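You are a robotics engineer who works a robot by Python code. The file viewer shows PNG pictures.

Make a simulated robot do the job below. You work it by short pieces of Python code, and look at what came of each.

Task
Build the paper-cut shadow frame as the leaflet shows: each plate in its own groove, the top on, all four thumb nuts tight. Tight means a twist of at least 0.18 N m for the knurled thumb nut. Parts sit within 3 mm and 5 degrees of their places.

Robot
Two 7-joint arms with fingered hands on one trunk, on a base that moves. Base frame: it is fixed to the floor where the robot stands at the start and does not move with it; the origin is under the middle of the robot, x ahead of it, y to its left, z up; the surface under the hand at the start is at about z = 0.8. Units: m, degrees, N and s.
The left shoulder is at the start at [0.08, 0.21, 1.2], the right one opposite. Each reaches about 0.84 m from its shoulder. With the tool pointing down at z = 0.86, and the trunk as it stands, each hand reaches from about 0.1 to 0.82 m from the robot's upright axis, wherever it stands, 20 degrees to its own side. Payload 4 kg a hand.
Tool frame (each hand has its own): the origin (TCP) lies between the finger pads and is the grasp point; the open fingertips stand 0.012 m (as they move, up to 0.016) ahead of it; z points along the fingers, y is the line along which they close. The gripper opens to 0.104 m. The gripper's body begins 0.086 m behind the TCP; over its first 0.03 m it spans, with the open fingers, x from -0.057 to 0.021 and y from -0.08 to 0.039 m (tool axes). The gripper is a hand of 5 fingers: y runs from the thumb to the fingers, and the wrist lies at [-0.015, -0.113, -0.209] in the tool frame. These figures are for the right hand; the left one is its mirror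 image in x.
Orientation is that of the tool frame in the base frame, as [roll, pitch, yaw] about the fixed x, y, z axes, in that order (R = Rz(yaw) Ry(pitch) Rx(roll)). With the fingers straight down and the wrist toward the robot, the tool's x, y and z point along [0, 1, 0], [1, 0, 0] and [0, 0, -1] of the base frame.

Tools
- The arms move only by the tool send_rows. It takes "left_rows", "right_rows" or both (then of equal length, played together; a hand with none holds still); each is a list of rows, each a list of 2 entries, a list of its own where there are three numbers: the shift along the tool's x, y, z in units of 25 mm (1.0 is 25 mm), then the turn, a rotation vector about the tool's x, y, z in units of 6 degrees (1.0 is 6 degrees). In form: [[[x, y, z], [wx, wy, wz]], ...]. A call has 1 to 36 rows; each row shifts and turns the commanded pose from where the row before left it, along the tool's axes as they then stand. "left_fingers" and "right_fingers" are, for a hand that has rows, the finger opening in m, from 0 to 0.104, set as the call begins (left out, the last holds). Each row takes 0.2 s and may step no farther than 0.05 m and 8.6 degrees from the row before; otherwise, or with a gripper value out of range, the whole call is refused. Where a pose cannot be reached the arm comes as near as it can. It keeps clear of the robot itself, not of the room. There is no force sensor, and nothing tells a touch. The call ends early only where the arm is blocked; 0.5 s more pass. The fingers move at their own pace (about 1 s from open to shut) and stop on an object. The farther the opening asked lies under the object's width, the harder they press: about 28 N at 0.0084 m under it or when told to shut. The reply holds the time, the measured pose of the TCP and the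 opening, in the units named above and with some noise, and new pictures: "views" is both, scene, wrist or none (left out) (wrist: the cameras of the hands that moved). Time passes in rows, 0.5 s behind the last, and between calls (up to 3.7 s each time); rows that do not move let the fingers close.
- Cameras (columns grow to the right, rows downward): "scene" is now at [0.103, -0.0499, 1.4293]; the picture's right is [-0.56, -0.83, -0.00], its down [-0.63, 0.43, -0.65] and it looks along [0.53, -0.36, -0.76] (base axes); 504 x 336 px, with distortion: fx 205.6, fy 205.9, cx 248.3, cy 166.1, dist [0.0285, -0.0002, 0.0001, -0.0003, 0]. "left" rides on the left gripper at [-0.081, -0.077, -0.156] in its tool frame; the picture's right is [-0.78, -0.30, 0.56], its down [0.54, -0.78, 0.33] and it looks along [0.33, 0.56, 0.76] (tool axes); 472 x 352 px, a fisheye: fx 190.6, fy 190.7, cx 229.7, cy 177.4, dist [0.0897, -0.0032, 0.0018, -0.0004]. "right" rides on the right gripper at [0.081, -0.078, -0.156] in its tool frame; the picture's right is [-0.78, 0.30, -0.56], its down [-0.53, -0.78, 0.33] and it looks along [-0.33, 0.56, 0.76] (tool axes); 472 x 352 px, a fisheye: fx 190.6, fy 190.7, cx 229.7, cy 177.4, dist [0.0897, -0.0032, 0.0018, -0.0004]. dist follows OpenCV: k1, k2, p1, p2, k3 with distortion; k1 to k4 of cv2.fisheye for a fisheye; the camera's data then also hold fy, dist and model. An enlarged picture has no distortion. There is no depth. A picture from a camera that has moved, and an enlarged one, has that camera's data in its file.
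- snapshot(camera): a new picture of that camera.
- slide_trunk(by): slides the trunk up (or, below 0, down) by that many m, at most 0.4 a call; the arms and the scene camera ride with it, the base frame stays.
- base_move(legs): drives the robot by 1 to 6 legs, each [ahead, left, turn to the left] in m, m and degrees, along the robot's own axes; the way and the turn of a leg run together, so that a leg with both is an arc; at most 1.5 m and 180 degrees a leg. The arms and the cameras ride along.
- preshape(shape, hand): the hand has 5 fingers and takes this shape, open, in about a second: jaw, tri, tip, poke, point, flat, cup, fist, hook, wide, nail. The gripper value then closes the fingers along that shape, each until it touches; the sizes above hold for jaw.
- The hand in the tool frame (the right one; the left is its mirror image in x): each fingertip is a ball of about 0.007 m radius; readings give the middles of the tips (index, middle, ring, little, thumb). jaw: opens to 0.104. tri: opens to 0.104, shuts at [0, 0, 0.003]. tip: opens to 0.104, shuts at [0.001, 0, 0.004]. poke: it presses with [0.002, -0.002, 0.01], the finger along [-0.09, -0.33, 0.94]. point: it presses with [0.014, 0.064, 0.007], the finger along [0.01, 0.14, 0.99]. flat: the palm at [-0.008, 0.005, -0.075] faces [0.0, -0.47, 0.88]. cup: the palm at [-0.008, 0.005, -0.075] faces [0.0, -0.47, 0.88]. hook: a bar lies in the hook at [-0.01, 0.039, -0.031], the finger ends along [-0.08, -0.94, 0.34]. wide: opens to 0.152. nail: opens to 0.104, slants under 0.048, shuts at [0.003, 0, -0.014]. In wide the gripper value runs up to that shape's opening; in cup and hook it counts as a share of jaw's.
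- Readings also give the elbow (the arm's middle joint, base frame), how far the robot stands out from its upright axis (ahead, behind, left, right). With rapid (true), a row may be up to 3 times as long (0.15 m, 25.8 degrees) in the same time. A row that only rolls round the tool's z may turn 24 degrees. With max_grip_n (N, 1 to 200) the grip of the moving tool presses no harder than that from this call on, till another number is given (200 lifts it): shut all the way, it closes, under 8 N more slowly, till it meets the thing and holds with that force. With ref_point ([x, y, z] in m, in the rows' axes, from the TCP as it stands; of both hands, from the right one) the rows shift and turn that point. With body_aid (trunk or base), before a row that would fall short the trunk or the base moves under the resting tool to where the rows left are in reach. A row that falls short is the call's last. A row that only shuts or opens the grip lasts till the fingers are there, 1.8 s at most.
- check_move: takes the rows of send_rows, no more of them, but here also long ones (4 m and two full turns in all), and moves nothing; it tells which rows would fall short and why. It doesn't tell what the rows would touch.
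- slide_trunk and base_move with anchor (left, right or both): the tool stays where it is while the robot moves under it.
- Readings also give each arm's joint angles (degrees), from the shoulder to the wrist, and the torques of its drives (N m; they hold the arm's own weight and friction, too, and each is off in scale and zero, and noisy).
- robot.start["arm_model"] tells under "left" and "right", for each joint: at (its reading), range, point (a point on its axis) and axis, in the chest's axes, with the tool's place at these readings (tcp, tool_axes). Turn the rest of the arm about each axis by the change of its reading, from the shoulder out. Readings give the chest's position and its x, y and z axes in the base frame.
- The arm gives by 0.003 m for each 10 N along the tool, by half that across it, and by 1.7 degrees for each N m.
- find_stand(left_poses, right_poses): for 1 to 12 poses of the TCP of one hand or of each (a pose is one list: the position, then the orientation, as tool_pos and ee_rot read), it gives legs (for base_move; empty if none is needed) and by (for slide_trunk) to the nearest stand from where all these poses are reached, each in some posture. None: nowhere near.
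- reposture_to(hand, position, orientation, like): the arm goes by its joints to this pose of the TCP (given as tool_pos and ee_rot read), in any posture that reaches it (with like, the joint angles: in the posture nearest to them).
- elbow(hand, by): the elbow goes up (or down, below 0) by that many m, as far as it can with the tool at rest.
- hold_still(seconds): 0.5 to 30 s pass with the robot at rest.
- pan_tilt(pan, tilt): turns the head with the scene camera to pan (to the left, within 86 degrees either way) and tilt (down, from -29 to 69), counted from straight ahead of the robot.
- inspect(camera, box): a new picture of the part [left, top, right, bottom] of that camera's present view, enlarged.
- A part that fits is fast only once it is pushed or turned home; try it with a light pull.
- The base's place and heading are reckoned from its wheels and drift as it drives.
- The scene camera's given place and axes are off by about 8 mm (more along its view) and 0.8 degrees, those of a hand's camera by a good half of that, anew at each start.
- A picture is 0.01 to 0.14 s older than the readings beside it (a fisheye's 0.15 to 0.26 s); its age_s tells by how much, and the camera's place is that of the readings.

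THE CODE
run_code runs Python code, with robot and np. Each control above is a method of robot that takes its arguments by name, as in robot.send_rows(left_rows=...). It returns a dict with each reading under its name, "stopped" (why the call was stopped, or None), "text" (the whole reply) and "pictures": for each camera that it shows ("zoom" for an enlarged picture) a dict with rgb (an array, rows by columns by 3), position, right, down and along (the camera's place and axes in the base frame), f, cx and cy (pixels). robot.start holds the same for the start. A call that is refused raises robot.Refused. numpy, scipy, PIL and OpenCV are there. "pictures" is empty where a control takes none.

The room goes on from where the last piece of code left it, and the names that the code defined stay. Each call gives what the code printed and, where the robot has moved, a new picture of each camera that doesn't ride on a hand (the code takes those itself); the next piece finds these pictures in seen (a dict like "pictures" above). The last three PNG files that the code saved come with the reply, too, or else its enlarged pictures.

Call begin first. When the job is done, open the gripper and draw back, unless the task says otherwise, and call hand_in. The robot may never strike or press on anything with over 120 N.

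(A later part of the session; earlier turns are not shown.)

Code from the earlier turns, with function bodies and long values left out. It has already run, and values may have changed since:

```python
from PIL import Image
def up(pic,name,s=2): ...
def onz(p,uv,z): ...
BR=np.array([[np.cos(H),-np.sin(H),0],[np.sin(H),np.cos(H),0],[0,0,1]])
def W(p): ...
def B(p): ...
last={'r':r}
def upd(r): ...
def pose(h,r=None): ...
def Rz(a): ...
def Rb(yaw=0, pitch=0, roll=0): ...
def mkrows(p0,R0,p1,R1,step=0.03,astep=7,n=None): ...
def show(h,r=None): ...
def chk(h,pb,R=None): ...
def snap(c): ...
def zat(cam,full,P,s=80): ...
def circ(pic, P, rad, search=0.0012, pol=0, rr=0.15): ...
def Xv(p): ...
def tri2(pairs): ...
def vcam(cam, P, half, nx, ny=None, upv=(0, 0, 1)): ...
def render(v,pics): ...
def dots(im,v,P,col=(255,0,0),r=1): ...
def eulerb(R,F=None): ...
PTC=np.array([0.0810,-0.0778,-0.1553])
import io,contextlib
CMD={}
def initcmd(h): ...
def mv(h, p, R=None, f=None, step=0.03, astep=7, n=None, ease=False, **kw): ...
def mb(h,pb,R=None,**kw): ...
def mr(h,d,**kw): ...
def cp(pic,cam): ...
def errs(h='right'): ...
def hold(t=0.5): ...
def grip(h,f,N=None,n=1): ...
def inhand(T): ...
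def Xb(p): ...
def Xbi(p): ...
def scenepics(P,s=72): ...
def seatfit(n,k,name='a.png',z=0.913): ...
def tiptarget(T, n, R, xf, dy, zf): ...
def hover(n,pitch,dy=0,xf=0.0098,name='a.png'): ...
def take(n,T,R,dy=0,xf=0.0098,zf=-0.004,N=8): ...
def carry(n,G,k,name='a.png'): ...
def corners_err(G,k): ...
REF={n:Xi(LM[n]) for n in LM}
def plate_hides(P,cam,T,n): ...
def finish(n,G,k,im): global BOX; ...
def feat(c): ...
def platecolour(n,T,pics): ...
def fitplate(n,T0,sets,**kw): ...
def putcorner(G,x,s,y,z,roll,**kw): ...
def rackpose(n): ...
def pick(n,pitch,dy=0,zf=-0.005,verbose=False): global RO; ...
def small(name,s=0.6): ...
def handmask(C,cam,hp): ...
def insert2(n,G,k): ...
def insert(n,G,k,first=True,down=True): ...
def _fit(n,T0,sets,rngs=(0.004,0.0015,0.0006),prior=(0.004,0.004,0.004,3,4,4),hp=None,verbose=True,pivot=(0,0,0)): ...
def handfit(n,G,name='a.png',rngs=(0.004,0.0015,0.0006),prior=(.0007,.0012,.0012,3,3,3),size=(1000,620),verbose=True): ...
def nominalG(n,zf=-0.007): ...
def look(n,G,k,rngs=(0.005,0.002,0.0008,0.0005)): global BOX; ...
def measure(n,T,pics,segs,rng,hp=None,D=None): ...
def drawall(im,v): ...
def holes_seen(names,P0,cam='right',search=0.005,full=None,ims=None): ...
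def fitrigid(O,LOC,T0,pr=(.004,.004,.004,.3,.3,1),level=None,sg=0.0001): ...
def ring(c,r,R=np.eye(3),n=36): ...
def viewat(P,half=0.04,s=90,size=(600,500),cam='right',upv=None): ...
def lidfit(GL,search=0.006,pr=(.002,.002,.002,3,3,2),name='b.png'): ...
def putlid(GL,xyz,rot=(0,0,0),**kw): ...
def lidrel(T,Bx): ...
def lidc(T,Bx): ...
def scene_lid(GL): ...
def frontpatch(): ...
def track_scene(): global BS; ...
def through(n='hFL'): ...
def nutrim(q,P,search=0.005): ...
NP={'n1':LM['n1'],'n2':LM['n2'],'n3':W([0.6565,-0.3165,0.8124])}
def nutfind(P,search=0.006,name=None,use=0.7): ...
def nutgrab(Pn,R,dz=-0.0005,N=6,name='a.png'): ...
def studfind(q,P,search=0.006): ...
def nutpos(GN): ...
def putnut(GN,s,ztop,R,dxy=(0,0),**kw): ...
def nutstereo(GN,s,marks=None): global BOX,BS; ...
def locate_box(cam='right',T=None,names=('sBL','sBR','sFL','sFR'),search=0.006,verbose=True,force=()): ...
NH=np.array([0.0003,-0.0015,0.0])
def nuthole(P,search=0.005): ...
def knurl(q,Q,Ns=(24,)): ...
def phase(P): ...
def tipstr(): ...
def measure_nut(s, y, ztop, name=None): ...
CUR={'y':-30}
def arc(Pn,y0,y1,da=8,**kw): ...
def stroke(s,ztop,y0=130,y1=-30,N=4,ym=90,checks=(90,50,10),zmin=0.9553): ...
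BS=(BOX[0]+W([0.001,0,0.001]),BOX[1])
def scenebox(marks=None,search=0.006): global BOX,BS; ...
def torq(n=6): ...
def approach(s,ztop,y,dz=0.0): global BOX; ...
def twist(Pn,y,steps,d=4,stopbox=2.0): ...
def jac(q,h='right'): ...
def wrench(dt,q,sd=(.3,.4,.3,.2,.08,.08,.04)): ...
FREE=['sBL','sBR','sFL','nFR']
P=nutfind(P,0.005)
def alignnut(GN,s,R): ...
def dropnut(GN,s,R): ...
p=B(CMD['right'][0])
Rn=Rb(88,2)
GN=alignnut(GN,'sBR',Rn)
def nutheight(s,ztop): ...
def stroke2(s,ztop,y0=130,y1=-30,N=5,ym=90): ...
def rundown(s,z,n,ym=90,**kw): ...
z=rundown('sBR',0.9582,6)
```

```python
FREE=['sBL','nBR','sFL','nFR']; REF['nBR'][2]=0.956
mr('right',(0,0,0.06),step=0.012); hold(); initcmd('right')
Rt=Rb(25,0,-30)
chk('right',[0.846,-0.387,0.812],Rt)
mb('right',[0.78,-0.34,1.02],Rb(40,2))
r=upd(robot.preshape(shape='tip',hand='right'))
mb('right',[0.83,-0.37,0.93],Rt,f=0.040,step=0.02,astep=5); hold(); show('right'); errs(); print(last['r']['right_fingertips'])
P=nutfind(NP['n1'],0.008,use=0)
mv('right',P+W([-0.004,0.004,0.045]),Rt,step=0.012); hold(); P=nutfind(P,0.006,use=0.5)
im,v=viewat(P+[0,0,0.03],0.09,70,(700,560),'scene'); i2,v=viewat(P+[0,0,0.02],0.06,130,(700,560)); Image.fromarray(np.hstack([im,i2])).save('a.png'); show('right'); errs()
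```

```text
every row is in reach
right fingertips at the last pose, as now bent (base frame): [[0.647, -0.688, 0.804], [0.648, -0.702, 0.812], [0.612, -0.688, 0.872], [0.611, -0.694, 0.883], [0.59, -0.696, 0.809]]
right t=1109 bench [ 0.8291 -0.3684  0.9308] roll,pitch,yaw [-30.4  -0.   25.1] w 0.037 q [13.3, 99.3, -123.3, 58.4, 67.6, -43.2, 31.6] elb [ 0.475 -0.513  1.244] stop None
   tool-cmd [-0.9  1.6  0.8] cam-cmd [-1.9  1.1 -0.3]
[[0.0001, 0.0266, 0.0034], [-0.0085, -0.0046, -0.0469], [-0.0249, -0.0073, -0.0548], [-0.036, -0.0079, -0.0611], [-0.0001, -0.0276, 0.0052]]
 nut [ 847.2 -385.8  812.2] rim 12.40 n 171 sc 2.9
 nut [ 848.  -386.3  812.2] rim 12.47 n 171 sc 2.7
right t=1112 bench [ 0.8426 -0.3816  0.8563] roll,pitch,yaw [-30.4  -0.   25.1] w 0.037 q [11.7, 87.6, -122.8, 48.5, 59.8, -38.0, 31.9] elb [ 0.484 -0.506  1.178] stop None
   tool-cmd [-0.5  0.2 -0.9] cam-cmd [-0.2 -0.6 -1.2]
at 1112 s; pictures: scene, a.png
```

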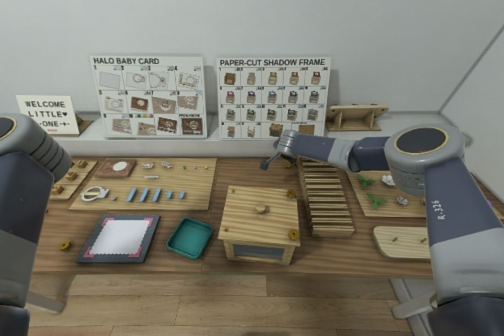

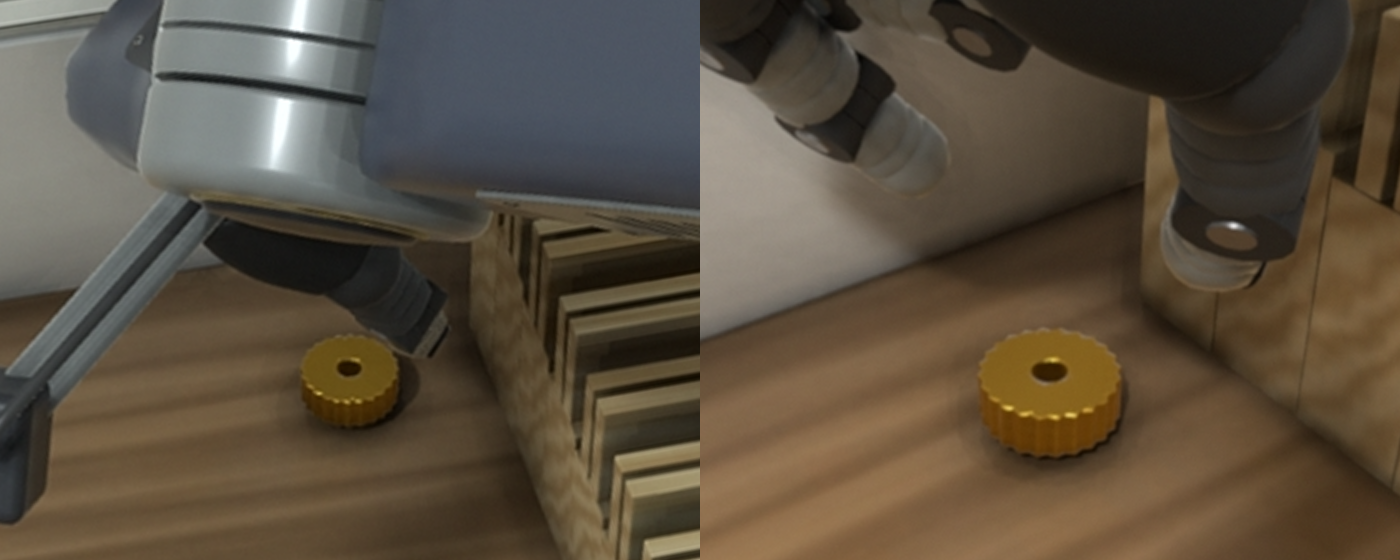

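```python
PP=np.array([0.0005,0,0.004])
mv('right',P+[0,0,0.014]-Rt@PP,Rt,step=0.008); hold(); P=nutfind(P,0.004,use=0.5); t0,_=torq(2)
mv('right',P+[0,0,-0.0035]-Rt@PP,Rt,step=0.003); hold(); t1,_=torq(2); print(np.round(wrench(t1-t0,last['r']['right_joint angles'])[0],2)); errs()
i1,v=viewat(P,0.04,90,(460,400))
grip('right',0.0,6); hold(); print(last['r']['right_gripper_width'],last['r']['right_fingertips'])
i2,v=viewat(P,0.04,90,(460,400))
mr('right',(-0.003,0.003,0.015),step=0.005); hold(); print(last['r']['right_gripper_width'])
i3,v=viewat(P+W([-0.003,0.003,0.015]),0.04,90,(460,400)); Image.fromarray(np.hstack([i1,i2,i3])).save('a.png')
```

```text
nut [ 847.4 -384.7  813.6] rim 12.78 n 169 sc 2.7
[-0.25  0.06 -0.01  0.01 -0.02 -0.03]
   tool-cmd [-0.  -1.6  1.2] cam-cmd [ 0.7 -0.2  1.8]
0.0244 [[0.0005, 0.0171, 0.0034], [-0.0076, -0.0036, -0.0557], [-0.0248, -0.0068, -0.0635], [-0.0359, -0.0063, -0.0697], [0.0006, -0.019, 0.0024]]
0.0234
at 1121 s; pictures: scene, a.png
```

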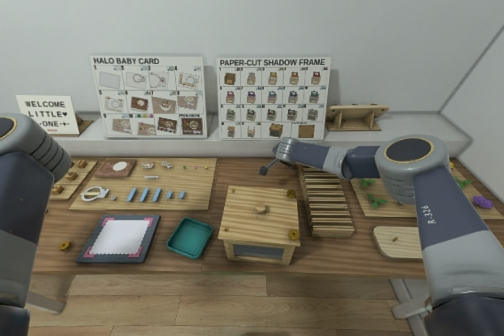

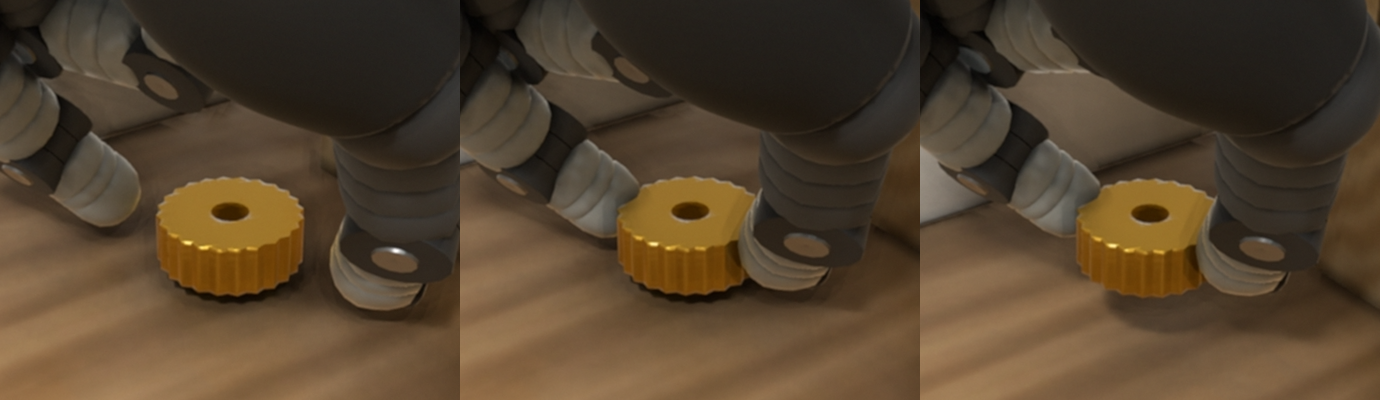

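```python
P2=W([0.812,-0.32,B(P)[2]])
mv('right',P2+[0,0,0.012]-Rt@PP,Rt,step=0.012); mv('right',P2+[0,0,-0.0042]-Rt@PP,Rt,step=0.003); hold()
grip('right',0.040,n=3); hold(); mr('right',(0,0,0.03),step=0.008)
Rn=Rb(35,2)
mv('right',P2+[0,0,0.10],Rn,step=0.02,astep=5); r=upd(robot.preshape(shape='tri',hand='right'))
mv('right',P2+[0,0,0.045],Rn,f=0.042,step=0.012); hold(); show('right'); errs()
P=nutfind(P2,0.008)
GN=nutgrab(P,Rn,dz=-0.0008); small('a.png',0.7)
```

```text
right t=1133 bench [ 0.8116 -0.3205  0.8594] roll,pitch,yaw [-0.1  1.8 35.1] w 0.0413 q [19.9, 78.6, -95.9, 44.7, 94.8, -39.5, -14.1] elb [ 0.462 -0.551  1.13 ] stop None
   tool-cmd [-0.4 -0.5  0.8] cam-cmd [-1.5 -0.5  2. ]
 nut [ 810.6 -318.4  813.8] rim 12.49 n 171 sc 2.9
 nut [ 809.3 -319.1  814.3] rim 12.52 n 171 sc 2.6
   tool-cmd [-0.2 -1.  -0.5] cam-cmd [-0.2 -0.6 -1.4]
[0.0087, 0.0274, 0.0046] [-0.0004, -0.0295, 0.0033] -> 0.0169 [0.0088, 0.015, 0.0043] [-0.0092, 0.0146, 0.0046] [0.0013, -0.0189, 0.0022]
0.0158 [0.0089, 0.0157, 0.0041] [-0.0086, 0.0151, 0.0041] [0.0002, -0.0187, 0.0033]
at 1140 s; pictures: scene, a.png
```

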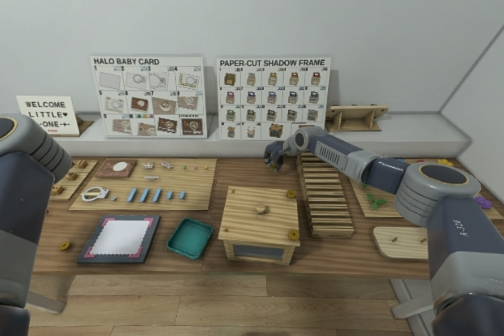

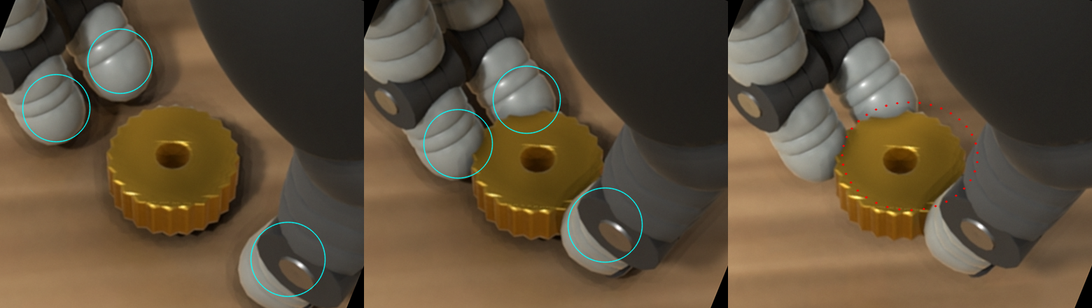

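```python
p=B(CMD['right'][0]); mb('right',[p[0],p[1],1.01],step=0.02)
Rn=Rb(85,2); BOX=(BS[0].copy(),BS[1].copy())
putnut(GN,'sBL',1.01,Rn,astep=5); putnut(GN,'sBL',0.99,Rn,step=0.008); hold(); show('right'); errs()
Bx,sim,O=locate_box(names=FREE,force=('sBL',),search=0.007); print([o[0] for o in O]); Image.fromarray(sim).save('c.png')
if len(O)>=2: BOX=Bx
Q,X3,sc2,miss=nutstereo(GN,'sBL',['nBR','sFL','nFR'])
im,v=viewat(nutpos(GN)-[0,0,0.015],0.04,60,(500,460),'scene'); i2,v=viewat(nutpos(GN)-[0,0,0.015],0.04,80,(500,460)); Image.fromarray(np.hstack([im,i2])).save('a.png')
```

```text
right t=1147 bench [ 0.6054 -0.1781  0.9894] roll,pitch,yaw [-0.1  1.7 84.7] w 0.0166 q [22.5, 90.0, -87.4, 79.8, 108.9, -58.5, -32.5] elb [ 0.464 -0.562  1.182] stop None
   tool-cmd [-3.8  0.2 -0. ] cam-cmd [-3.9  0.8  0.2]
 box right at [ 543.6 -255.3  952. ] [-0.01 -0.02 -5.44] sBL:0.01 sFL:0.01
['sBL', 'sFL']
 marks ['sFL'] ['nBR', 'sFL', 'nFR'] wrist [ -4.1  -0.1 990.6] sc 2.9 scene [ -4.9   0.8 990.6] sc 2.4 tri [ -2.8   1.3 988.1] miss 0.03 in hand [ 2.2 -1.1 -0.8] [1.  0.2 1.7]
at 1147 s; pictures: scene, c.png, b.png, a.png
```

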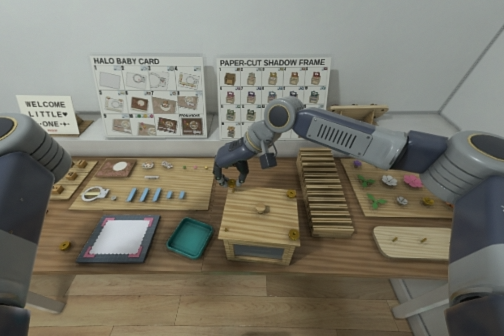

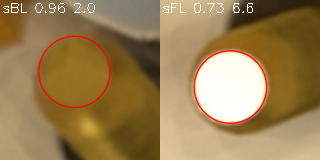

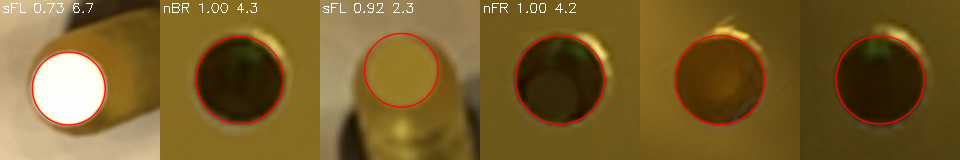

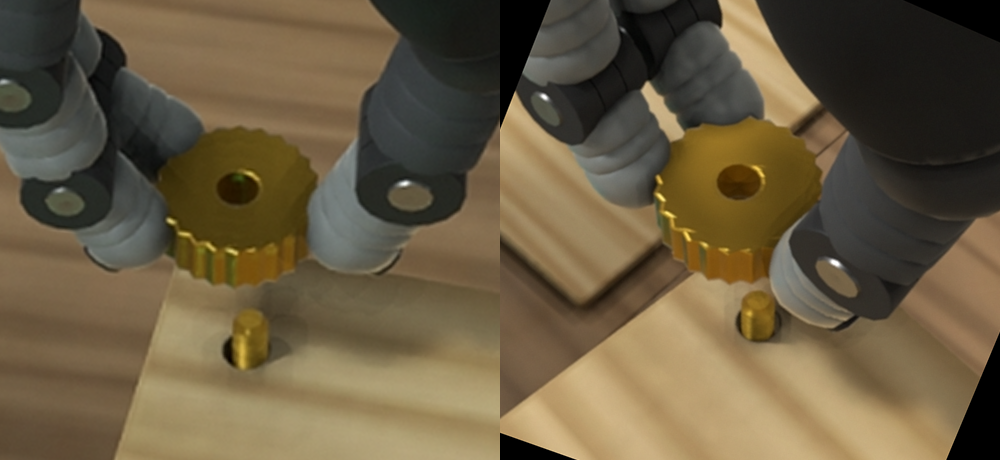

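```python
_lb=locate_box
FORCE=[]
def locate_box(cam='right',**kw):
    kw.setdefault('force',tuple(FORCE)); return _lb(cam,**kw)
GN=inhand((X3,np.eye(3))); marks=['nBR','sFL','nFR']
putnut(GN,'sBL',0.987,Rn,step=0.003); hold(); FORCE=['sBL']
Q,X3,sc2,miss=nutstereo(GN,'sBL',marks+['sBL']); FORCE=[]; GN=inhand((X3,np.eye(3)))
for att in range(3):
    putnut(GN,'sBL',0.969-0.0005*att,Rn,step=0.004); hold()
    Q,X3,sc2,miss=nutstereo(GN,'sBL',marks); e=Xbi(X3)-REF['sBL']; GN=inhand((X3,np.eye(3)))
    if np.hypot(*e[:2])<0.001: break
else: raise RuntimeError('no convergence')
z=dropnut(GN,'sBL',Rn); print(z)
```

```text
marks ['sFL', 'sBL'] ['nBR', 'sFL', 'nFR', 'sBL'] wrist [  1.2   1.2 987.5] sc 2.9 scene [  1.1   1.  987.5] sc 2.5 tri [  1.    1.  987.8] miss 0.06 in hand [1.  0.2 1.7] [1.2 0.  1.5]
 marks ['sFL'] ['nBR', 'sFL', 'nFR'] wrist [  0.3  -1.6 968.8] sc 2.5 scene [ -0.2  -1.7 968.8] sc 2.3 tri [  0.5  -1.4 968.2] miss 0.18 in hand [ 0.9 -0.3  1.4] [ 0.8 -0.1  2.1]
 marks ['sFL'] ['nBR', 'sFL', 'nFR'] wrist [  0.7   0.1 968.5] sc 2.5 scene [  0.4  -0.  968.5] sc 2.2 tri [  0.6   0.1 968.4] miss 0.12 in hand [0.6 0.1 2.1] [ 0.7 -0.   2.1]
 marks ['sFL'] ['nBR', 'sFL', 'nFR'] wrist [ -0.3   0.1 960.3] sc 2.9 scene [ -0.8  -0.3 960.3] sc 2.3 tri [ -0.7  -0.2 960.5] miss 0.25 in hand [0.5 0.4 2.2] [0.8 0.1 2. ]
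 marks ['sFL'] ['nBR', 'sFL', 'nFR'] wrist [ -0.8  -1.1 960.3] sc 3.1 scene [ -1.9  -0.5 960.3] sc 2.6 tri [  0.1   0.  958.1] miss 0.17 in hand [ 0.7 -0.9  2.1] [-0.3  0.1  4.4]
0.958066069921282
at 1156 s; pictures: scene, b.png, a.png
```

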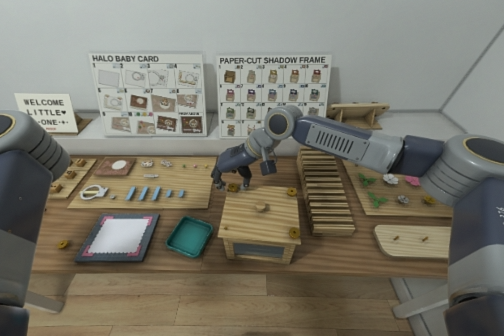

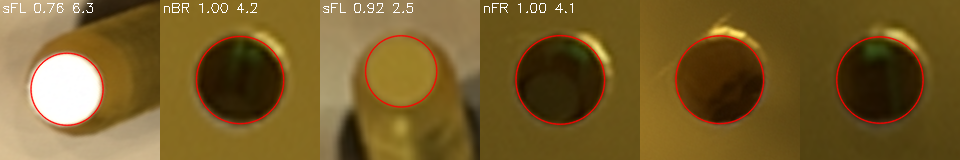

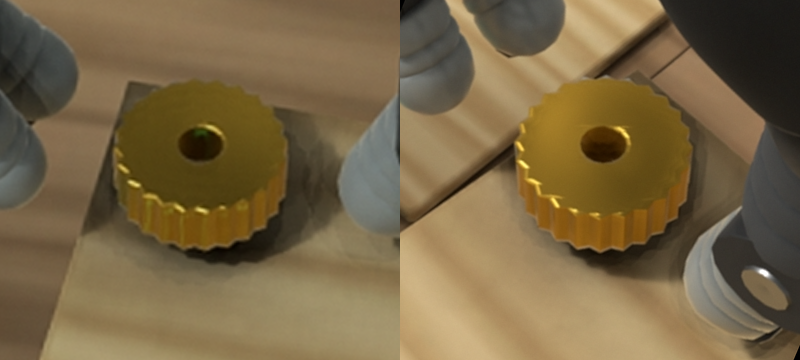

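```python
def stroke2(s,ztop,y0=130,y1=-30,N=5,ym=90):
    Pt=Xb([*REF[s][:2],ztop]); Pn=Xb([*REF[s][:2],max(ztop-0.0015,0.9548)])
    arc(Pn+[0,0,0.003],CUR['y'],y0,f=0.042); hold(0.5)
    ph,amp,Q,q=phase(Pt); off=Q-Pt
    mv('right',Pn+0.6*off-Rb(y0,1)@NH,Rb(y0,1),step=0.003)
    grip('right',0.0,N); hold(0.5)
    ymid=(y0+y1)/2; arc(Pn+0.3*off,y0,ymid,da=6); arc(Pn,ymid,y1,da=6); hold(0.5)
    ts=tipstr(); grip('right',0.042,n=3)
    arc(Pn+[0,0,0.003],y1,ym); CUR['y']=ym; hold(0.5); print(ts,end='')
    return nutheight(s,ztop)
def chkarc(s,y0,y1):
    Pn=Xb([*REF[s][:2],0.96]); rows=[]; p0,R0=CMD['right']
    for y in list(np.linspace(CUR['y'],y0,6)[1:])+list(np.linspace(y0,y1,20)[1:]):
        R=Rb(y,1); p=Pn-R@NH; rows+=mkrows(p0,R0,p,R,n=1); p0,R0=p,R
    t=robot.check_move(right_rows=rows)['text']; print(t[:300]); return t.startswith('every row')
CUR['y']=85
if chkarc('sBL',130,-30): z=rundown('sBL',0.9581,5,ym=85); print(z); show('right')
```

```text
every row is in reach
right fingertips at the last pose, as now bent (base frame): [[0.511, -0.428, 0.955], [0.496, -0.438, 0.956], [0.462, -0.418, 1.014], [0.452, -0.423, 1.021], [0.47, -0.387, 0.955]]
 top [  0.4   0.3 957.5] axis 958.4 | box [ 541.2 -254.8] -5.76 rd [-1.6 -0.7 -0.5]
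[[9.5, 14.5, 3.9], [-8.5, 14.4, 4.6], [-0.6, -19.5, 3.4]] top [  1.2   0.3 956.2] axis 957.8 | box [ 541.3 -254.8] -5.77 rd [0.1 0.8 0.4]
[[9.9, 15.1, 3.6], [-8.4, 14.1, 4.2], [0.2, -18.6, 2.3]] top [  2.8   0.9 953.7] axis 957.6 | box [ 541.2 -254.8] -5.75 rd [-2.1  0.5 -0.5]
Traceback (most recent call last):
  File "code119", line 18, in <module>
    if chkarc('sBL',130,-30): z=rundown('sBL',0.9581,5,ym=85); print(z); show('right')
                                ~~~~~~~^^^^^^^^^^^^^^^^^^^^^^
  File "code113", line 23, in rundown
    zz,b,a=stroke2(s,z,ym=ym,**kw); z=0.5*(z-0.0004)+0.5*zz
           ~~~~~~~^^^^^^^^^^^^^^^^
  File "code119", line 11, in stroke2
    return nutheight(s,ztop)
  File "code113", line 8, in nutheight
    if np.hypot(*st[:2])>2.5: raise RuntimeError('lost')
                              ^^^^^^^^^^^^^^^^^^^^^^^^^^
RuntimeError: lost
at 1191 s; pictures: scene, b.png
```

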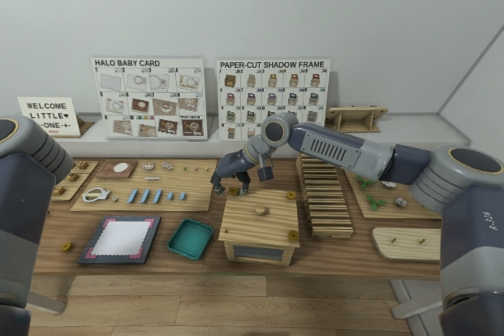

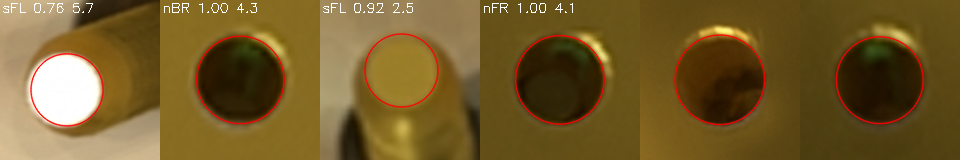

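```python
def scene_nut(s,ztop):
    P=BS[0]+BS[1]@[*REF[s][:2],ztop]; fs=cp(snap('scene'),'scene'); z=cp(zat('scene',fs,P,50),'scene')
    Q,r2,sc,im=circ(z,P,0.0032,0.003,1,0.04); Q,r2,sc,im=circ(z,Q,0.0032,0.0005,1,0.04)
    o=(z['position']-BS[0])@BS[1]; d=(Q-BS[0])@BS[1]-o; t=((REF[s][:2]-o[:2])@d[:2])/(d[:2]@d[:2]); X_=o+t*d
    return X_[2],np.linalg.norm(X_[:2]-REF[s][:2]),sc
def relocate_box(s):
    global BOX
    c=Xb([0,0,0.9524]); R=Rz(eulerb(BS[1])[2])@BR; BOX=(c-R@[0,0,0.9524],R)
    own='n'+s[1:]; marks=[m for m in FREE if m[1:]!=s[1:]]+[own]
    Bx,sim,O=locate_box(names=marks,force=(own,),verbose=False)
    if len(O)>=1: BOX=Bx
    Image.fromarray(sim).save('b.png'); return [o[0] for o in O]
def nutheight(s,ztop):
    marks=[m for m in FREE if m[1:]!=s[1:]]; b=scenebox(marks)
    z,lat,sc=scene_nut(s,ztop)
    if lat>0.0012 or sc<1.6 or b[2]<2: raise RuntimeError('lost %s %s %s'%(lat,sc,b))
    REF['n'+s[1:]][2]=z; O=relocate_box(s)
    print(' top %.1f lat %.1f'%(z*1000,lat*1000),'| box',b[0][:2],b[1],'| cmd box',np.round(B(Xb([0,0,.9524]))*1000,1),O,'rd',np.round(B(pose('right')[0]-CMD['right'][0])*1000,1))
    return z,b[0],b[1]
z=rundown('sBL',0.9572,3,ym=85); print(z); show('right')
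```

```text
top 956.9 lat 0.1 | box [ 541.2 -254.8] -5.73 | cmd box [ 542.5 -255.5  953.4] ['sFL', 'nBL'] rd [-2.1  0.5 -0.5]
[[6.9, 12.7, 3.2], [-7.9, 15.4, 3.6], [0.1, -19.3, 2.8]] top 956.6 lat 0.0 | box [ 541.3 -254.8] -5.75 | cmd box [ 542.2 -257.3  953. ] ['sFL', 'nBL'] rd [-1.4  1.9 -0.7]
[[9.5, 13.9, 4.9], [-9.3, 14.5, 2.8], [0.3, -19.2, 3.0]] top 956.0 lat 0.1 | box [ 541.2 -254.8] -5.73 | cmd box [ 541.9 -257.5  953.3] ['sFL', 'nBL'] rd [-1.4  2.  -1.6]
[[9.3, 14.4, 4.9], [-9.5, 16.6, 3.4], [1.3, -17.3, 3.0]] top 955.8 lat 0.0 | box [ 541.3 -254.8] -5.74 | cmd box [ 542.7 -259.2  952.9] ['sFL', 'nBL'] rd [-2.5  4.2 -1.5]
0.9557673961570905
right t=1243 bench [ 0.6081 -0.1767  0.9572] roll,pitch,yaw [-0.2  0.4 85.6] w 0.0414 q [21.0, 85.0, -92.5, 77.7, 106.4, -54.3, -35.9] elb [ 0.466 -0.558  1.186] stop None
at 1243 s; pictures: scene, b.png
```

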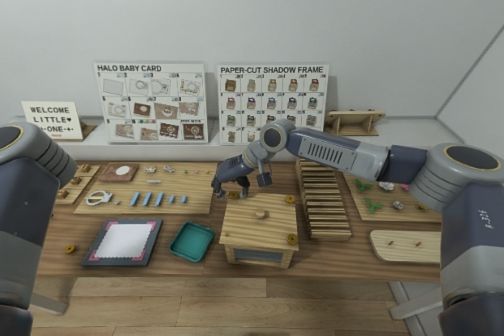

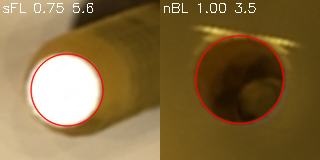

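```python
FREE=['nBL','nBR','sFL','nFR']
mr('right',(0,0,0.07),step=0.015); mb('right',[0.56,-0.33,1.05],Rb(30,2)); hold(); initcmd('right')
fs=cp(snap('scene'),'scene'); P4=onz(fs,(70,249),0.806); z=cp(zat('scene',fs,P4,70),'scene')
Q,r_,sc,im=circ(z,np.r_[P4[:2],0.8124],0.0032,0.012,1,0.04); print(B(Q),sc); P4=Q
v=vcam(z['position'],P4,0.16,700,450); im=render(v,[z]); dots(im,v,ring(P4,0.013)); Image.fromarray(im).save('a.png')
print(last['r']['robot x, y, heading'],B([*last['r']['robot x, y, heading'][:2],0]),last['r']['stands out'])
r=upd(robot.pan_tilt(pan=60,tilt=40)); up(r['pictures']['scene'],'b.png',1.6)
```

```text
!! off [-4.7  5.  -1.8] 0.9 None
[0.5205 0.3268 0.8124] 4.341065503477771
[0.0155, -0.2477, -23.3] [ 0.1134 -0.2208  0.    ] [0.507, 0.27, 0.609, 0.523]
at 1249 s; pictures: scene, a.png, b.png
```

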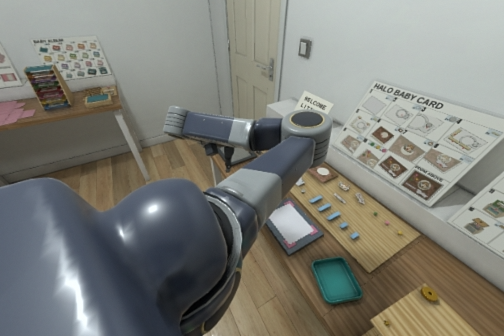

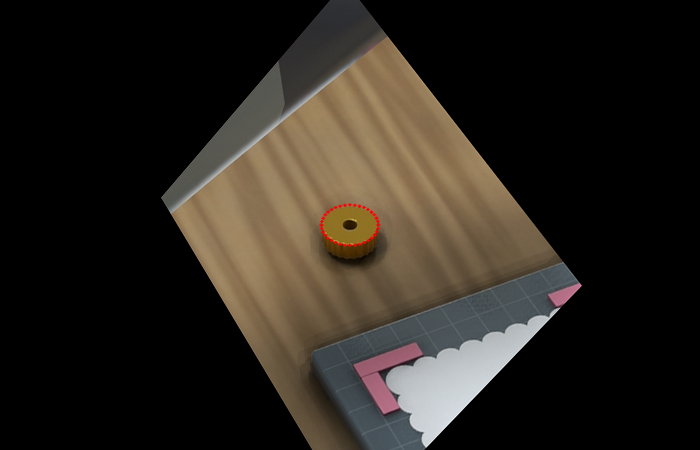

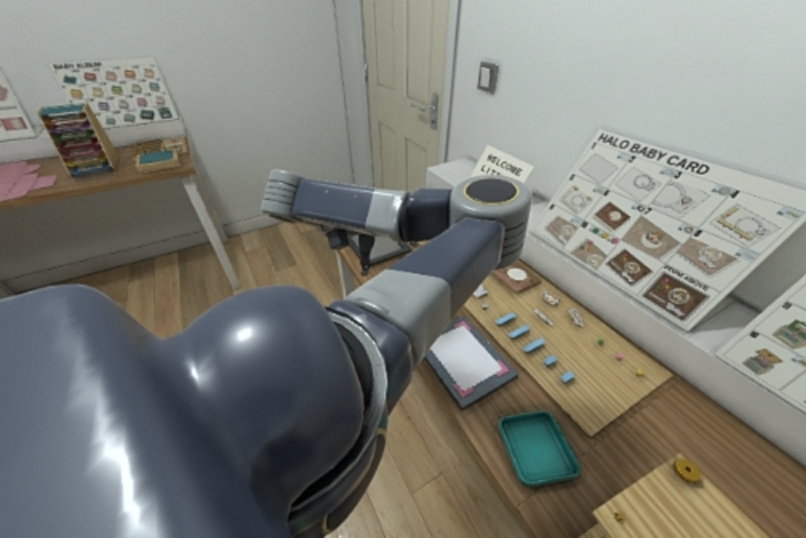

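```python
p=cp(r['pictures']['scene'],'scene'); print(B(onz(p,(120,107),0.8)),B(onz(p,(147,181),0)),B(onz(p,(0,130),0.8)))
assert B(onz(p,(120,107),0.8))[1]>1.15
upd(robot.pan_tilt(pan=0,tilt=50))
r=upd(robot.base_move(legs=[[-0.02,0.58,0]])); print(r['stopped'],r['robot x, y, heading'],B([*r['robot x, y, heading'][:2],0])); hold(); initcmd('right'); initcmd('left'); show('right')
Rn=Rb(35,2)
chk('right',B(P4),Rn)
mv('right',P4+[0,0,0.14],Rn,f=0.042,step=0.025); hold(); show('right'); errs()
P=nutfind(P4,0.012,use=0)
mv('right',P+[0,0,0.045],Rn,step=0.012); hold(); P=nutfind(P,0.006); show('right'); errs()
```

```text
[0.1099 1.59   0.8   ] [0.0559 1.6718 0.    ] [-0.5302  1.5885  0.8   ]
None [0.2367, 0.3117, -22.6] [0.0921 0.3804 0.    ]
right t=1255 bench [0.5341 0.2829 1.0497] roll,pitch,yaw [-0.4  2.  31.8] w 0.0414 q [53.9, 98.1, -82.3, 118.7, 76.3, -61.6, 40.4] elb [ 0.335 -0.075  1.246] stop None
every row is in reach
right fingertips at the last pose, as now bent (base frame): [[0.635, 0.105, 0.809], [0.638, 0.088, 0.81], [0.605, 0.065, 0.868], [0.606, 0.054, 0.874], [0.58, 0.085, 0.809]]
right t=1257 bench [0.5243 0.3248 0.9498] roll,pitch,yaw [-0.1  1.6 35.1] w 0.0414 q [45.5, 84.8, -99.7, 118.5, 51.6, -55.9, 50.2] elb [ 0.372 -0.053  1.184] stop None
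   tool-cmd [ 3.8 -2.1 -2.6] cam-cmd [ 0.8 -1.5 -1.4]
 nut [520.1 338.2 812.4] rim 12.53 n 171 sc 3.3
 nut [519.  335.1 812.6] rim 12.49 n 156 sc 3.2
right t=1259 bench [0.5222 0.3392 0.8574] roll,pitch,yaw [-0.1  1.6 35.1] w 0.0414 q [43.3, 71.7, -110.6, 111.6, 33.8, -51.5, 53.7] elb [ 0.372 -0.034  1.117] stop None
   tool-cmd [2.1 1.  0. ] cam-cmd [2.3 1.2 0.7]
at 1259 s; pictures: scene, 3660_zoom.png, 3664_zoom.png
```

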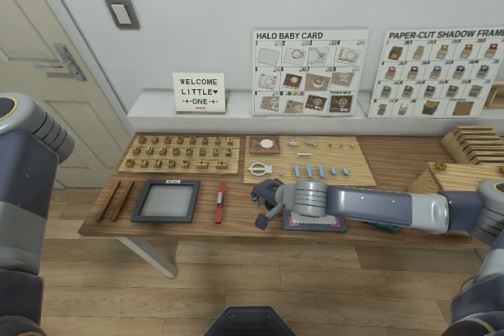

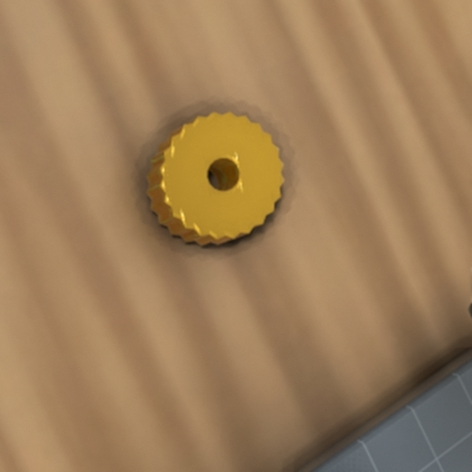

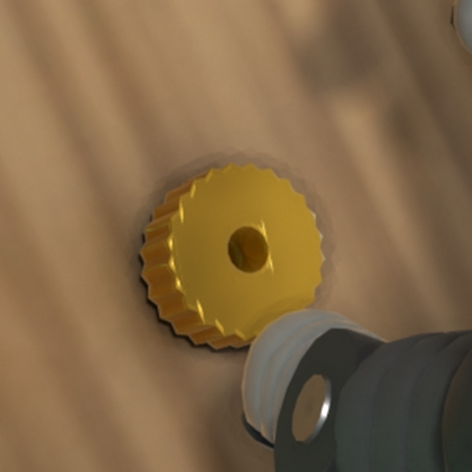

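```python
GN=nutgrab(P,Rn,dz=-0.0008); small('a.png',0.7)
assert 0.013<last['r']['right_gripper_width']<0.02
p=B(CMD['right'][0]); mb('right',[0.53,0.36,1.04],Rb(60,2),step=0.025,astep=5); show('right')
r=upd(robot.base_move(legs=[[0.01,-0.56,-0.6]])); print(r['stopped'],r['robot x, y, heading'],B([*r['robot x, y, heading'][:2],0])); hold(); initcmd('right'); initcmd('left'); show('right'); show('left')
```

```text
nut [519.9 335.8 813.6] rim 12.57 n 171 sc 2.8
   tool-cmd [1.5 0.6 1.6] cam-cmd [0.6 0.2 1.8]
[0.0096, 0.0275, 0.0049] [0.0003, -0.0285, 0.0028] -> 0.0186 [0.0096, 0.0157, 0.0036] [-0.0088, 0.0157, 0.0042] [0.0006, -0.018, 0.0027]
0.0186 [0.0096, 0.0157, 0.0036] [-0.0088, 0.0157, 0.0042] [0.0006, -0.018, 0.0027]
right t=1269 bench [0.5319 0.3601 1.0406] roll,pitch,yaw [-0.1  2.  60. ] w 0.0181 q [42.0, 98.8, -84.6, 107.5, 94.2, -53.7, 8.8] elb [ 0.383 -0.036  1.236] stop None
None [0.0149, -0.2093, -23.9] [ 0.0974 -0.1858  0.    ]
right t=1273 bench [ 0.5446 -0.2158  1.0396] roll,pitch,yaw [-0.2  1.9 58.8] w 0.019 q [41.9, 98.7, -84.6, 107.4, 94.1, -53.7, 8.9] elb [ 0.39  -0.61   1.237] stop None
left t=1273 bench [0.4412 0.3616 1.0307] roll,pitch,yaw [-0.1 15.  -0.6] w 0.1037 q [26.4, 94.0, 91.4, 98.1, -47.8, -115.3, -114.6] elb [0.459 0.14  1.213] stop None
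at 1273 s; pictures: scene, a.png
```

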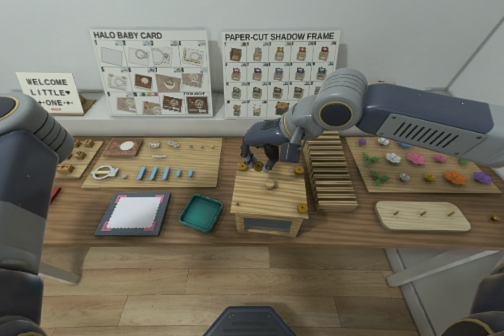

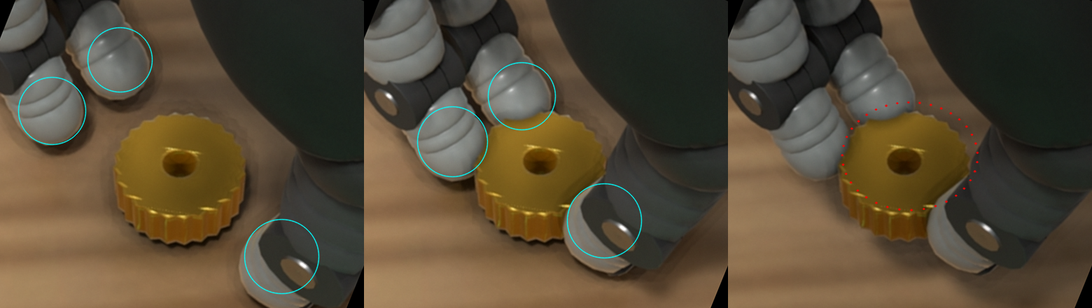

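```python
BOX=(BS[0].copy(),BS[1].copy())
Bx,sim,O=locate_box(names=FREE,search=0.014); print([o[0] for o in O]); BOX=Bx
Bx,sim,O=locate_box(names=FREE); print([o[0] for o in O]); assert len(O)>=2; BOX=Bx
BS=(BOX[0].copy(),BOX[1].copy()); print(scenebox(search=0.012)); print(scenebox())
Rn=Rb(75,2)
putnut(GN,'sFL',1.02,Rn,astep=5); putnut(GN,'sFL',0.989,Rn,step=0.008); hold(); show('right'); errs()
marks=['nBL','nBR','nFR']; FORCE=['sFL']
Q,X3,sc2,miss=nutstereo(GN,'sFL',marks+['sFL']); FORCE=[]
im,v=viewat(nutpos(GN)-[0,0,0.015],0.04,60,(500,460),'scene'); i2,v=viewat(nutpos(GN)-[0,0,0.015],0.04,80,(500,460)); Image.fromarray(np.hstack([im,i2])).save('a.png')
```

```text
box right at [ 542.2 -250.   957.5] [ 6.57 -3.28 -4.77] nBL:1.65 nBR:0.87 sFL:1.24 nFR:0.19
[]
 box right at [ 542.2 -248.1  952.6] [ 0.08 -0.06 -5.46] nBR:0.02 sFL:0.01 nFR:0.03
['nBR', 'sFL', 'nFR']
(array([ 543.3, -247.4,  952.5]), np.float64(-5.53), 4)
(array([ 543.2, -247.4,  952.7]), np.float64(-5.51), 4)
right t=1276 bench [ 0.4912 -0.16    0.989 ] roll,pitch,yaw [ 0.2  2.2 74.7] w 0.019 q [33.4, 90.5, -90.0, 110.0, 89.2, -50.5, 2.1] elb [ 0.419 -0.578  1.197] stop None
   tool-cmd [ 0.7 -0.1  0.5] cam-cmd [-1.4  1.5  1.4]
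 marks ['sFL'] ['nBR', 'nFR', 'sFL'] wrist [ -2.5   1.  989.1] sc 3.2 scene [ -2.2   1.8 989.1] sc 2.2 tri [ -1.1   2.1 986.9] miss 0.14 in hand [ 2.  -1.5 -0.8] [ 0.7 -0.3  1.4]
at 1276 s; pictures: scene, b.png, a.png
```

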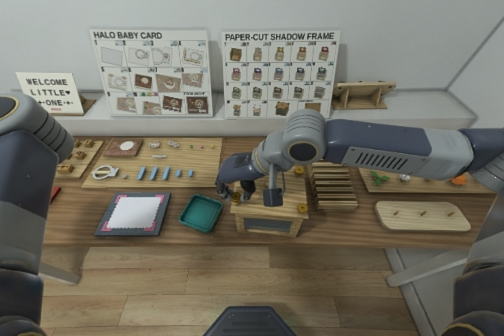

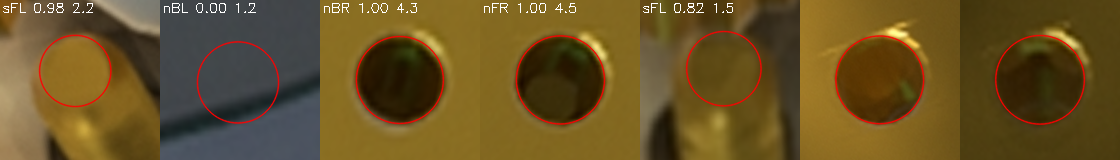

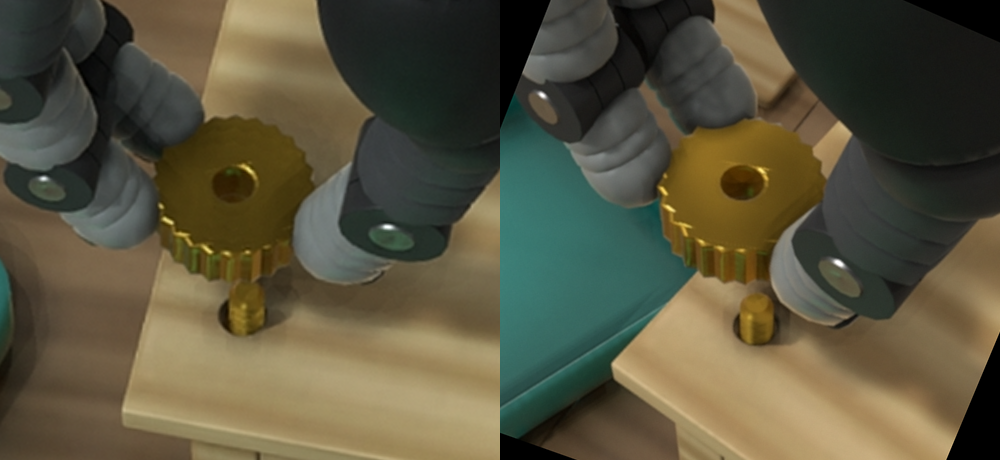

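```python
GN=inhand((X3,np.eye(3))); Rn=Rb(115,2)
putnut(GN,'sFL',0.991,Rn,astep=5); putnut(GN,'sFL',0.988,Rn,step=0.003); hold(); show('right'); errs()
FORCE=['sFL','nBL']
Q,X3,sc2,miss=nutstereo(GN,'sFL',marks+['sFL']); FORCE=['nBL']; Image.open('b.png').save('c.png')
assert sc2>1.6 and miss<0.0005
GN=inhand((X3,np.eye(3)))
for att in range(3):
    putnut(GN,'sFL',0.9695-0.0005*att,Rn,step=0.004); hold()
    Q,X3,sc2,miss=nutstereo(GN,'sFL',marks); e=Xbi(X3)-REF['sFL']; assert sc2>1.6 and miss<0.0006; GN=inhand((X3,np.eye(3)))
    if np.hypot(*e[:2])<0.001: break
else: raise RuntimeError('no convergence')
im,v=viewat(nutpos(GN)-[0,0,0.01],0.03,50,(400,360),'scene'); i2,v=viewat(nutpos(GN)-[0,0,0.01],0.03,70,(400,360)); Image.fromarray(np.hstack([im,i2])).save('a.png')
```

```text
right t=1279 bench [ 0.4915 -0.162   0.9899] roll,pitch,yaw [  0.4   2.1 114.7] w 0.019 q [25.3, 82.6, -82.6, 90.3, 113.5, -73.1, -53.5] elb [ 0.442 -0.539  1.154] stop None
   tool-cmd [ 0.2 -0.4  0.3] cam-cmd [-0.8  0.8 -0.1]
 box scene at [ 539.9 -244.5  960.4] [ 4.   -1.31 -2.82] nBL:0.94 nFR:0.74 sFL:1.11
 marks ['nBL', 'nFR', 'sFL'] [] wrist [ -0.1  -0.2 988.4] sc 2.5 scene [  0.3   1.6 988.4] sc 2.6 tri [  0.6   1.4 986.9] miss 0.56 in hand [ 0.8 -0.4  1.4] [-0.6  0.6  3. ]
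Traceback (most recent call last):
  File "code125", line 6, in <module>
    assert sc2>1.6 and miss<0.0005
           ^^^^^^^^^^^^^^^^^^^^^^^
AssertionError
at 1279 s; pictures: scene, b.png, c.png
```

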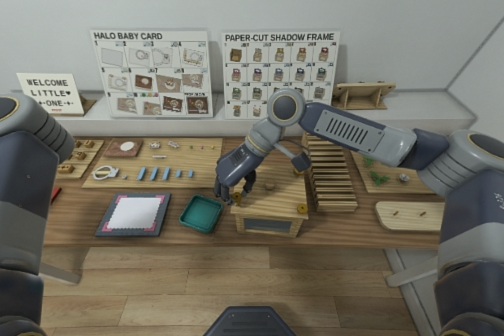

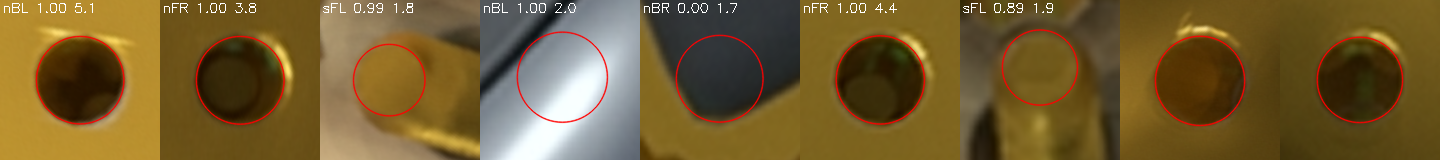

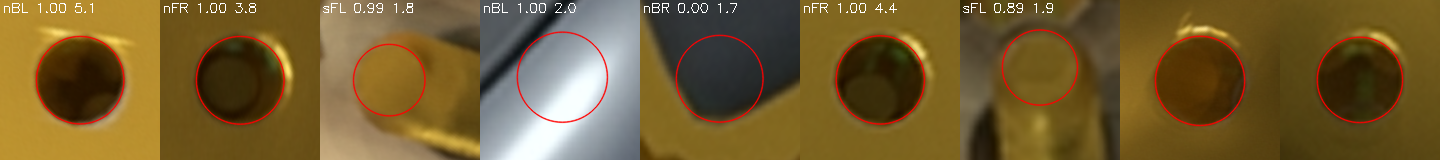

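```python
import inspect as _insp
c=W(np.array([0.5432,-0.2474,0.9527])); R_=Rz(-5.51)@BR
BS=(c-R_@[0,0,0.9524],R_)
print(eulerb(BS[1]), eulerb(BOX[1]), B(Xb([0,0,.9524])))
FORCE=[]
print(scenebox(['nFR','sFL']))
im,v=viewat(nutpos(GN)-[0,0,0.02],0.1,50,(600,520),'scene'); i2,v=viewat(nutpos(GN)-[0,0,0.02],0.06,70,(600,520)); Image.fromarray(np.hstack([im,i2])).save('a.png')
```

```text
[ 0.    0.   -5.51] [ 0.12 -0.41 -5.24] [ 0.5432 -0.2491  0.9524]
(array([ 543.2, -247.5,  952.5]), np.float64(-5.46), 2)
at 1279 s; pictures: a.png
```

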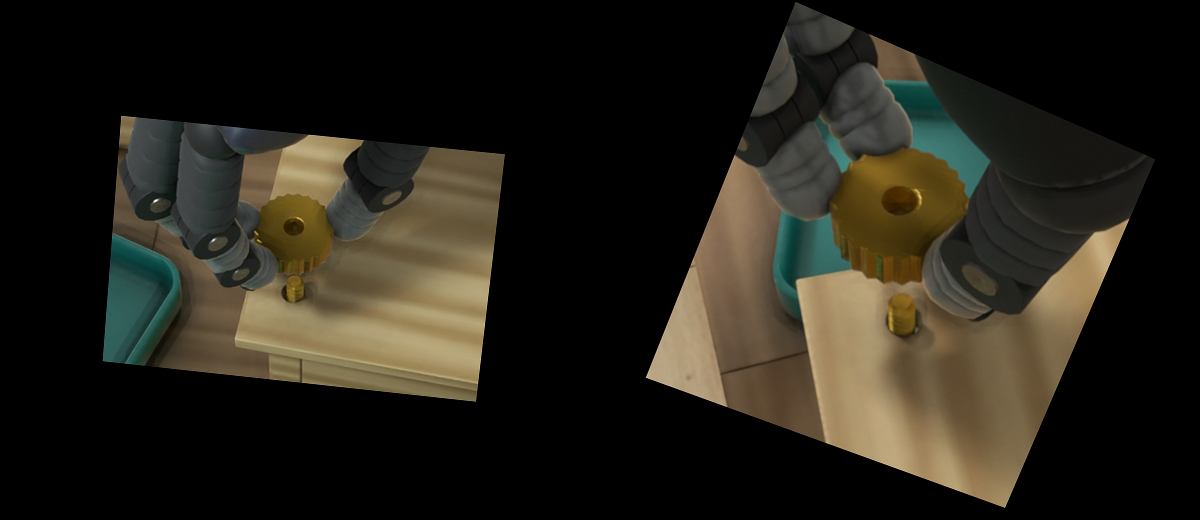

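```python
def nutstereo2(GN,s,wm,sm):
    global BOX,BS
    Bx,sim,O=locate_box(names=wm,verbose=False,force=('nBL',))
    if O: BOX=Bx
    B0=BOX; BOX=BS; Bs,sim2,O2=locate_box('scene',names=sm,verbose=False,search=0.004); BOX=B0
    if O2: BS=Bs
    P=nutpos(GN); full=cp(snap('right'),'right'); q=cp(zat('right',full,P,50),'right')
    Q,r_,sc,i1=circ(q,P,0.0032,0.004,1,0.04); Q,r_,sc,i1=circ(q,Q,0.0032,0.0005,1,0.04)
    z=scenepics(BS[0]+BS[1]@Xbi(P),50)
    Q2,r2,sc2,i2=circ(z,Q,0.0032,0.003,1,0.04); Q2,r2,sc2,i2=circ(z,Q2,0.0032,0.0005,1,0.04)
    X3=tri2([(q['position'],Q),(z['position'],Q2)]); miss=np.linalg.norm(np.cross(X3-q['position'],(Q-q['position'])/np.linalg.norm(Q-q['position'])))
    d=lambda X_:np.round((Xbi(X_)-REF[s]*[1,1,0])*1000,1)
    print(' marks',[o[0] for o in O],[o[0] for o in O2],'wrist',d(Q),'sc %.1f'%sc,'scene',d(Q2),'sc %.1f'%sc2,'tri',d(X3),'miss %.2f'%(miss*1000),'in hand',np.round(inhand((Q,np.eye(3)))[0]*1000,1),np.round(inhand((X3,np.eye(3)))[0]*1000,1))
    Image.fromarray(np.hstack([sim,sim2,i1,i2])).save('b.png')
    return Q,X3,sc2,miss
putnut(GN,'sFL',0.978,Rn,step=0.003); hold()
Q,X3,sc2,miss=nutstereo2(GN,'sFL',['nBL','nFR','sFL'],['nFR','sFL'])
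im,v=viewat(nutpos(GN)-[0,0,0.012],0.03,50,(500,460),'scene'); i2,v=viewat(nutpos(GN)-[0,0,0.012],0.03,70,(500,460)); Image.fromarray(np.hstack([im,i2])).save('a.png')
```

```text
 marks ['nBL', 'nFR'] ['nFR'] wrist [ -0.9  -1.1 977.4] sc 2.6 scene [ -0.3  -0.  977.4] sc 2.5 tri [ -0.4  -0.2 976.8] miss 0.48 in hand [ 0.8 -0.4  1.4] [-0.   0.1  2. ]
at 1281 s; pictures: scene, b.png, a.png
```

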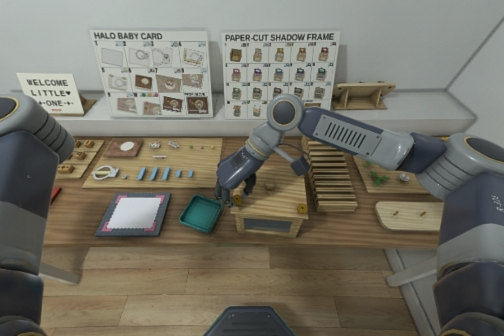

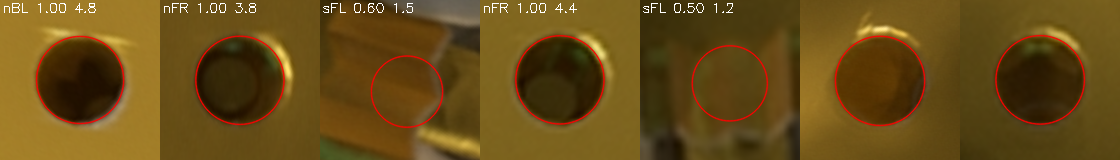

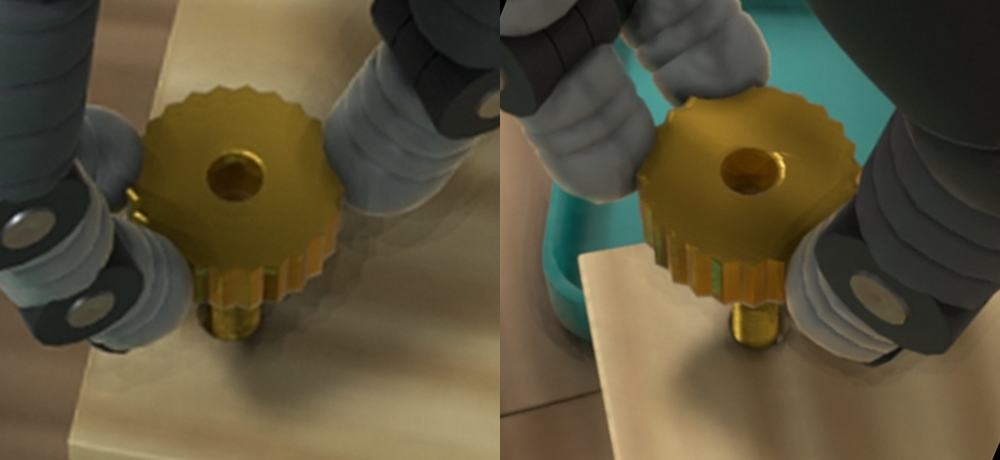

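```python
putnut(GN,'sFL',0.969,Rn,dxy=(0.0002,0.0001),step=0.002); hold()
Q,X3,sc2,miss=nutstereo2(GN,'sFL',['nBL','nFR'],['nFR'])
im,v=viewat(nutpos(GN)-[0,0,0.012],0.03,50,(500,460),'scene'); i2,v=viewat(nutpos(GN)-[0,0,0.012],0.03,70,(500,460)); Image.fromarray(np.hstack([im,i2])).save('a.png')
```

```text
marks ['nBL'] ['nFR'] wrist [  0.7   0.2 969.2] sc 2.6 scene [  1.    1.2 969.2] sc 2.5 tri [  1.1   1.1 968.4] miss 0.38 in hand [ 0.8 -0.4  1.4] [-0.   0.2  2.3]
at 1283 s; pictures: scene, b.png, a.png
```

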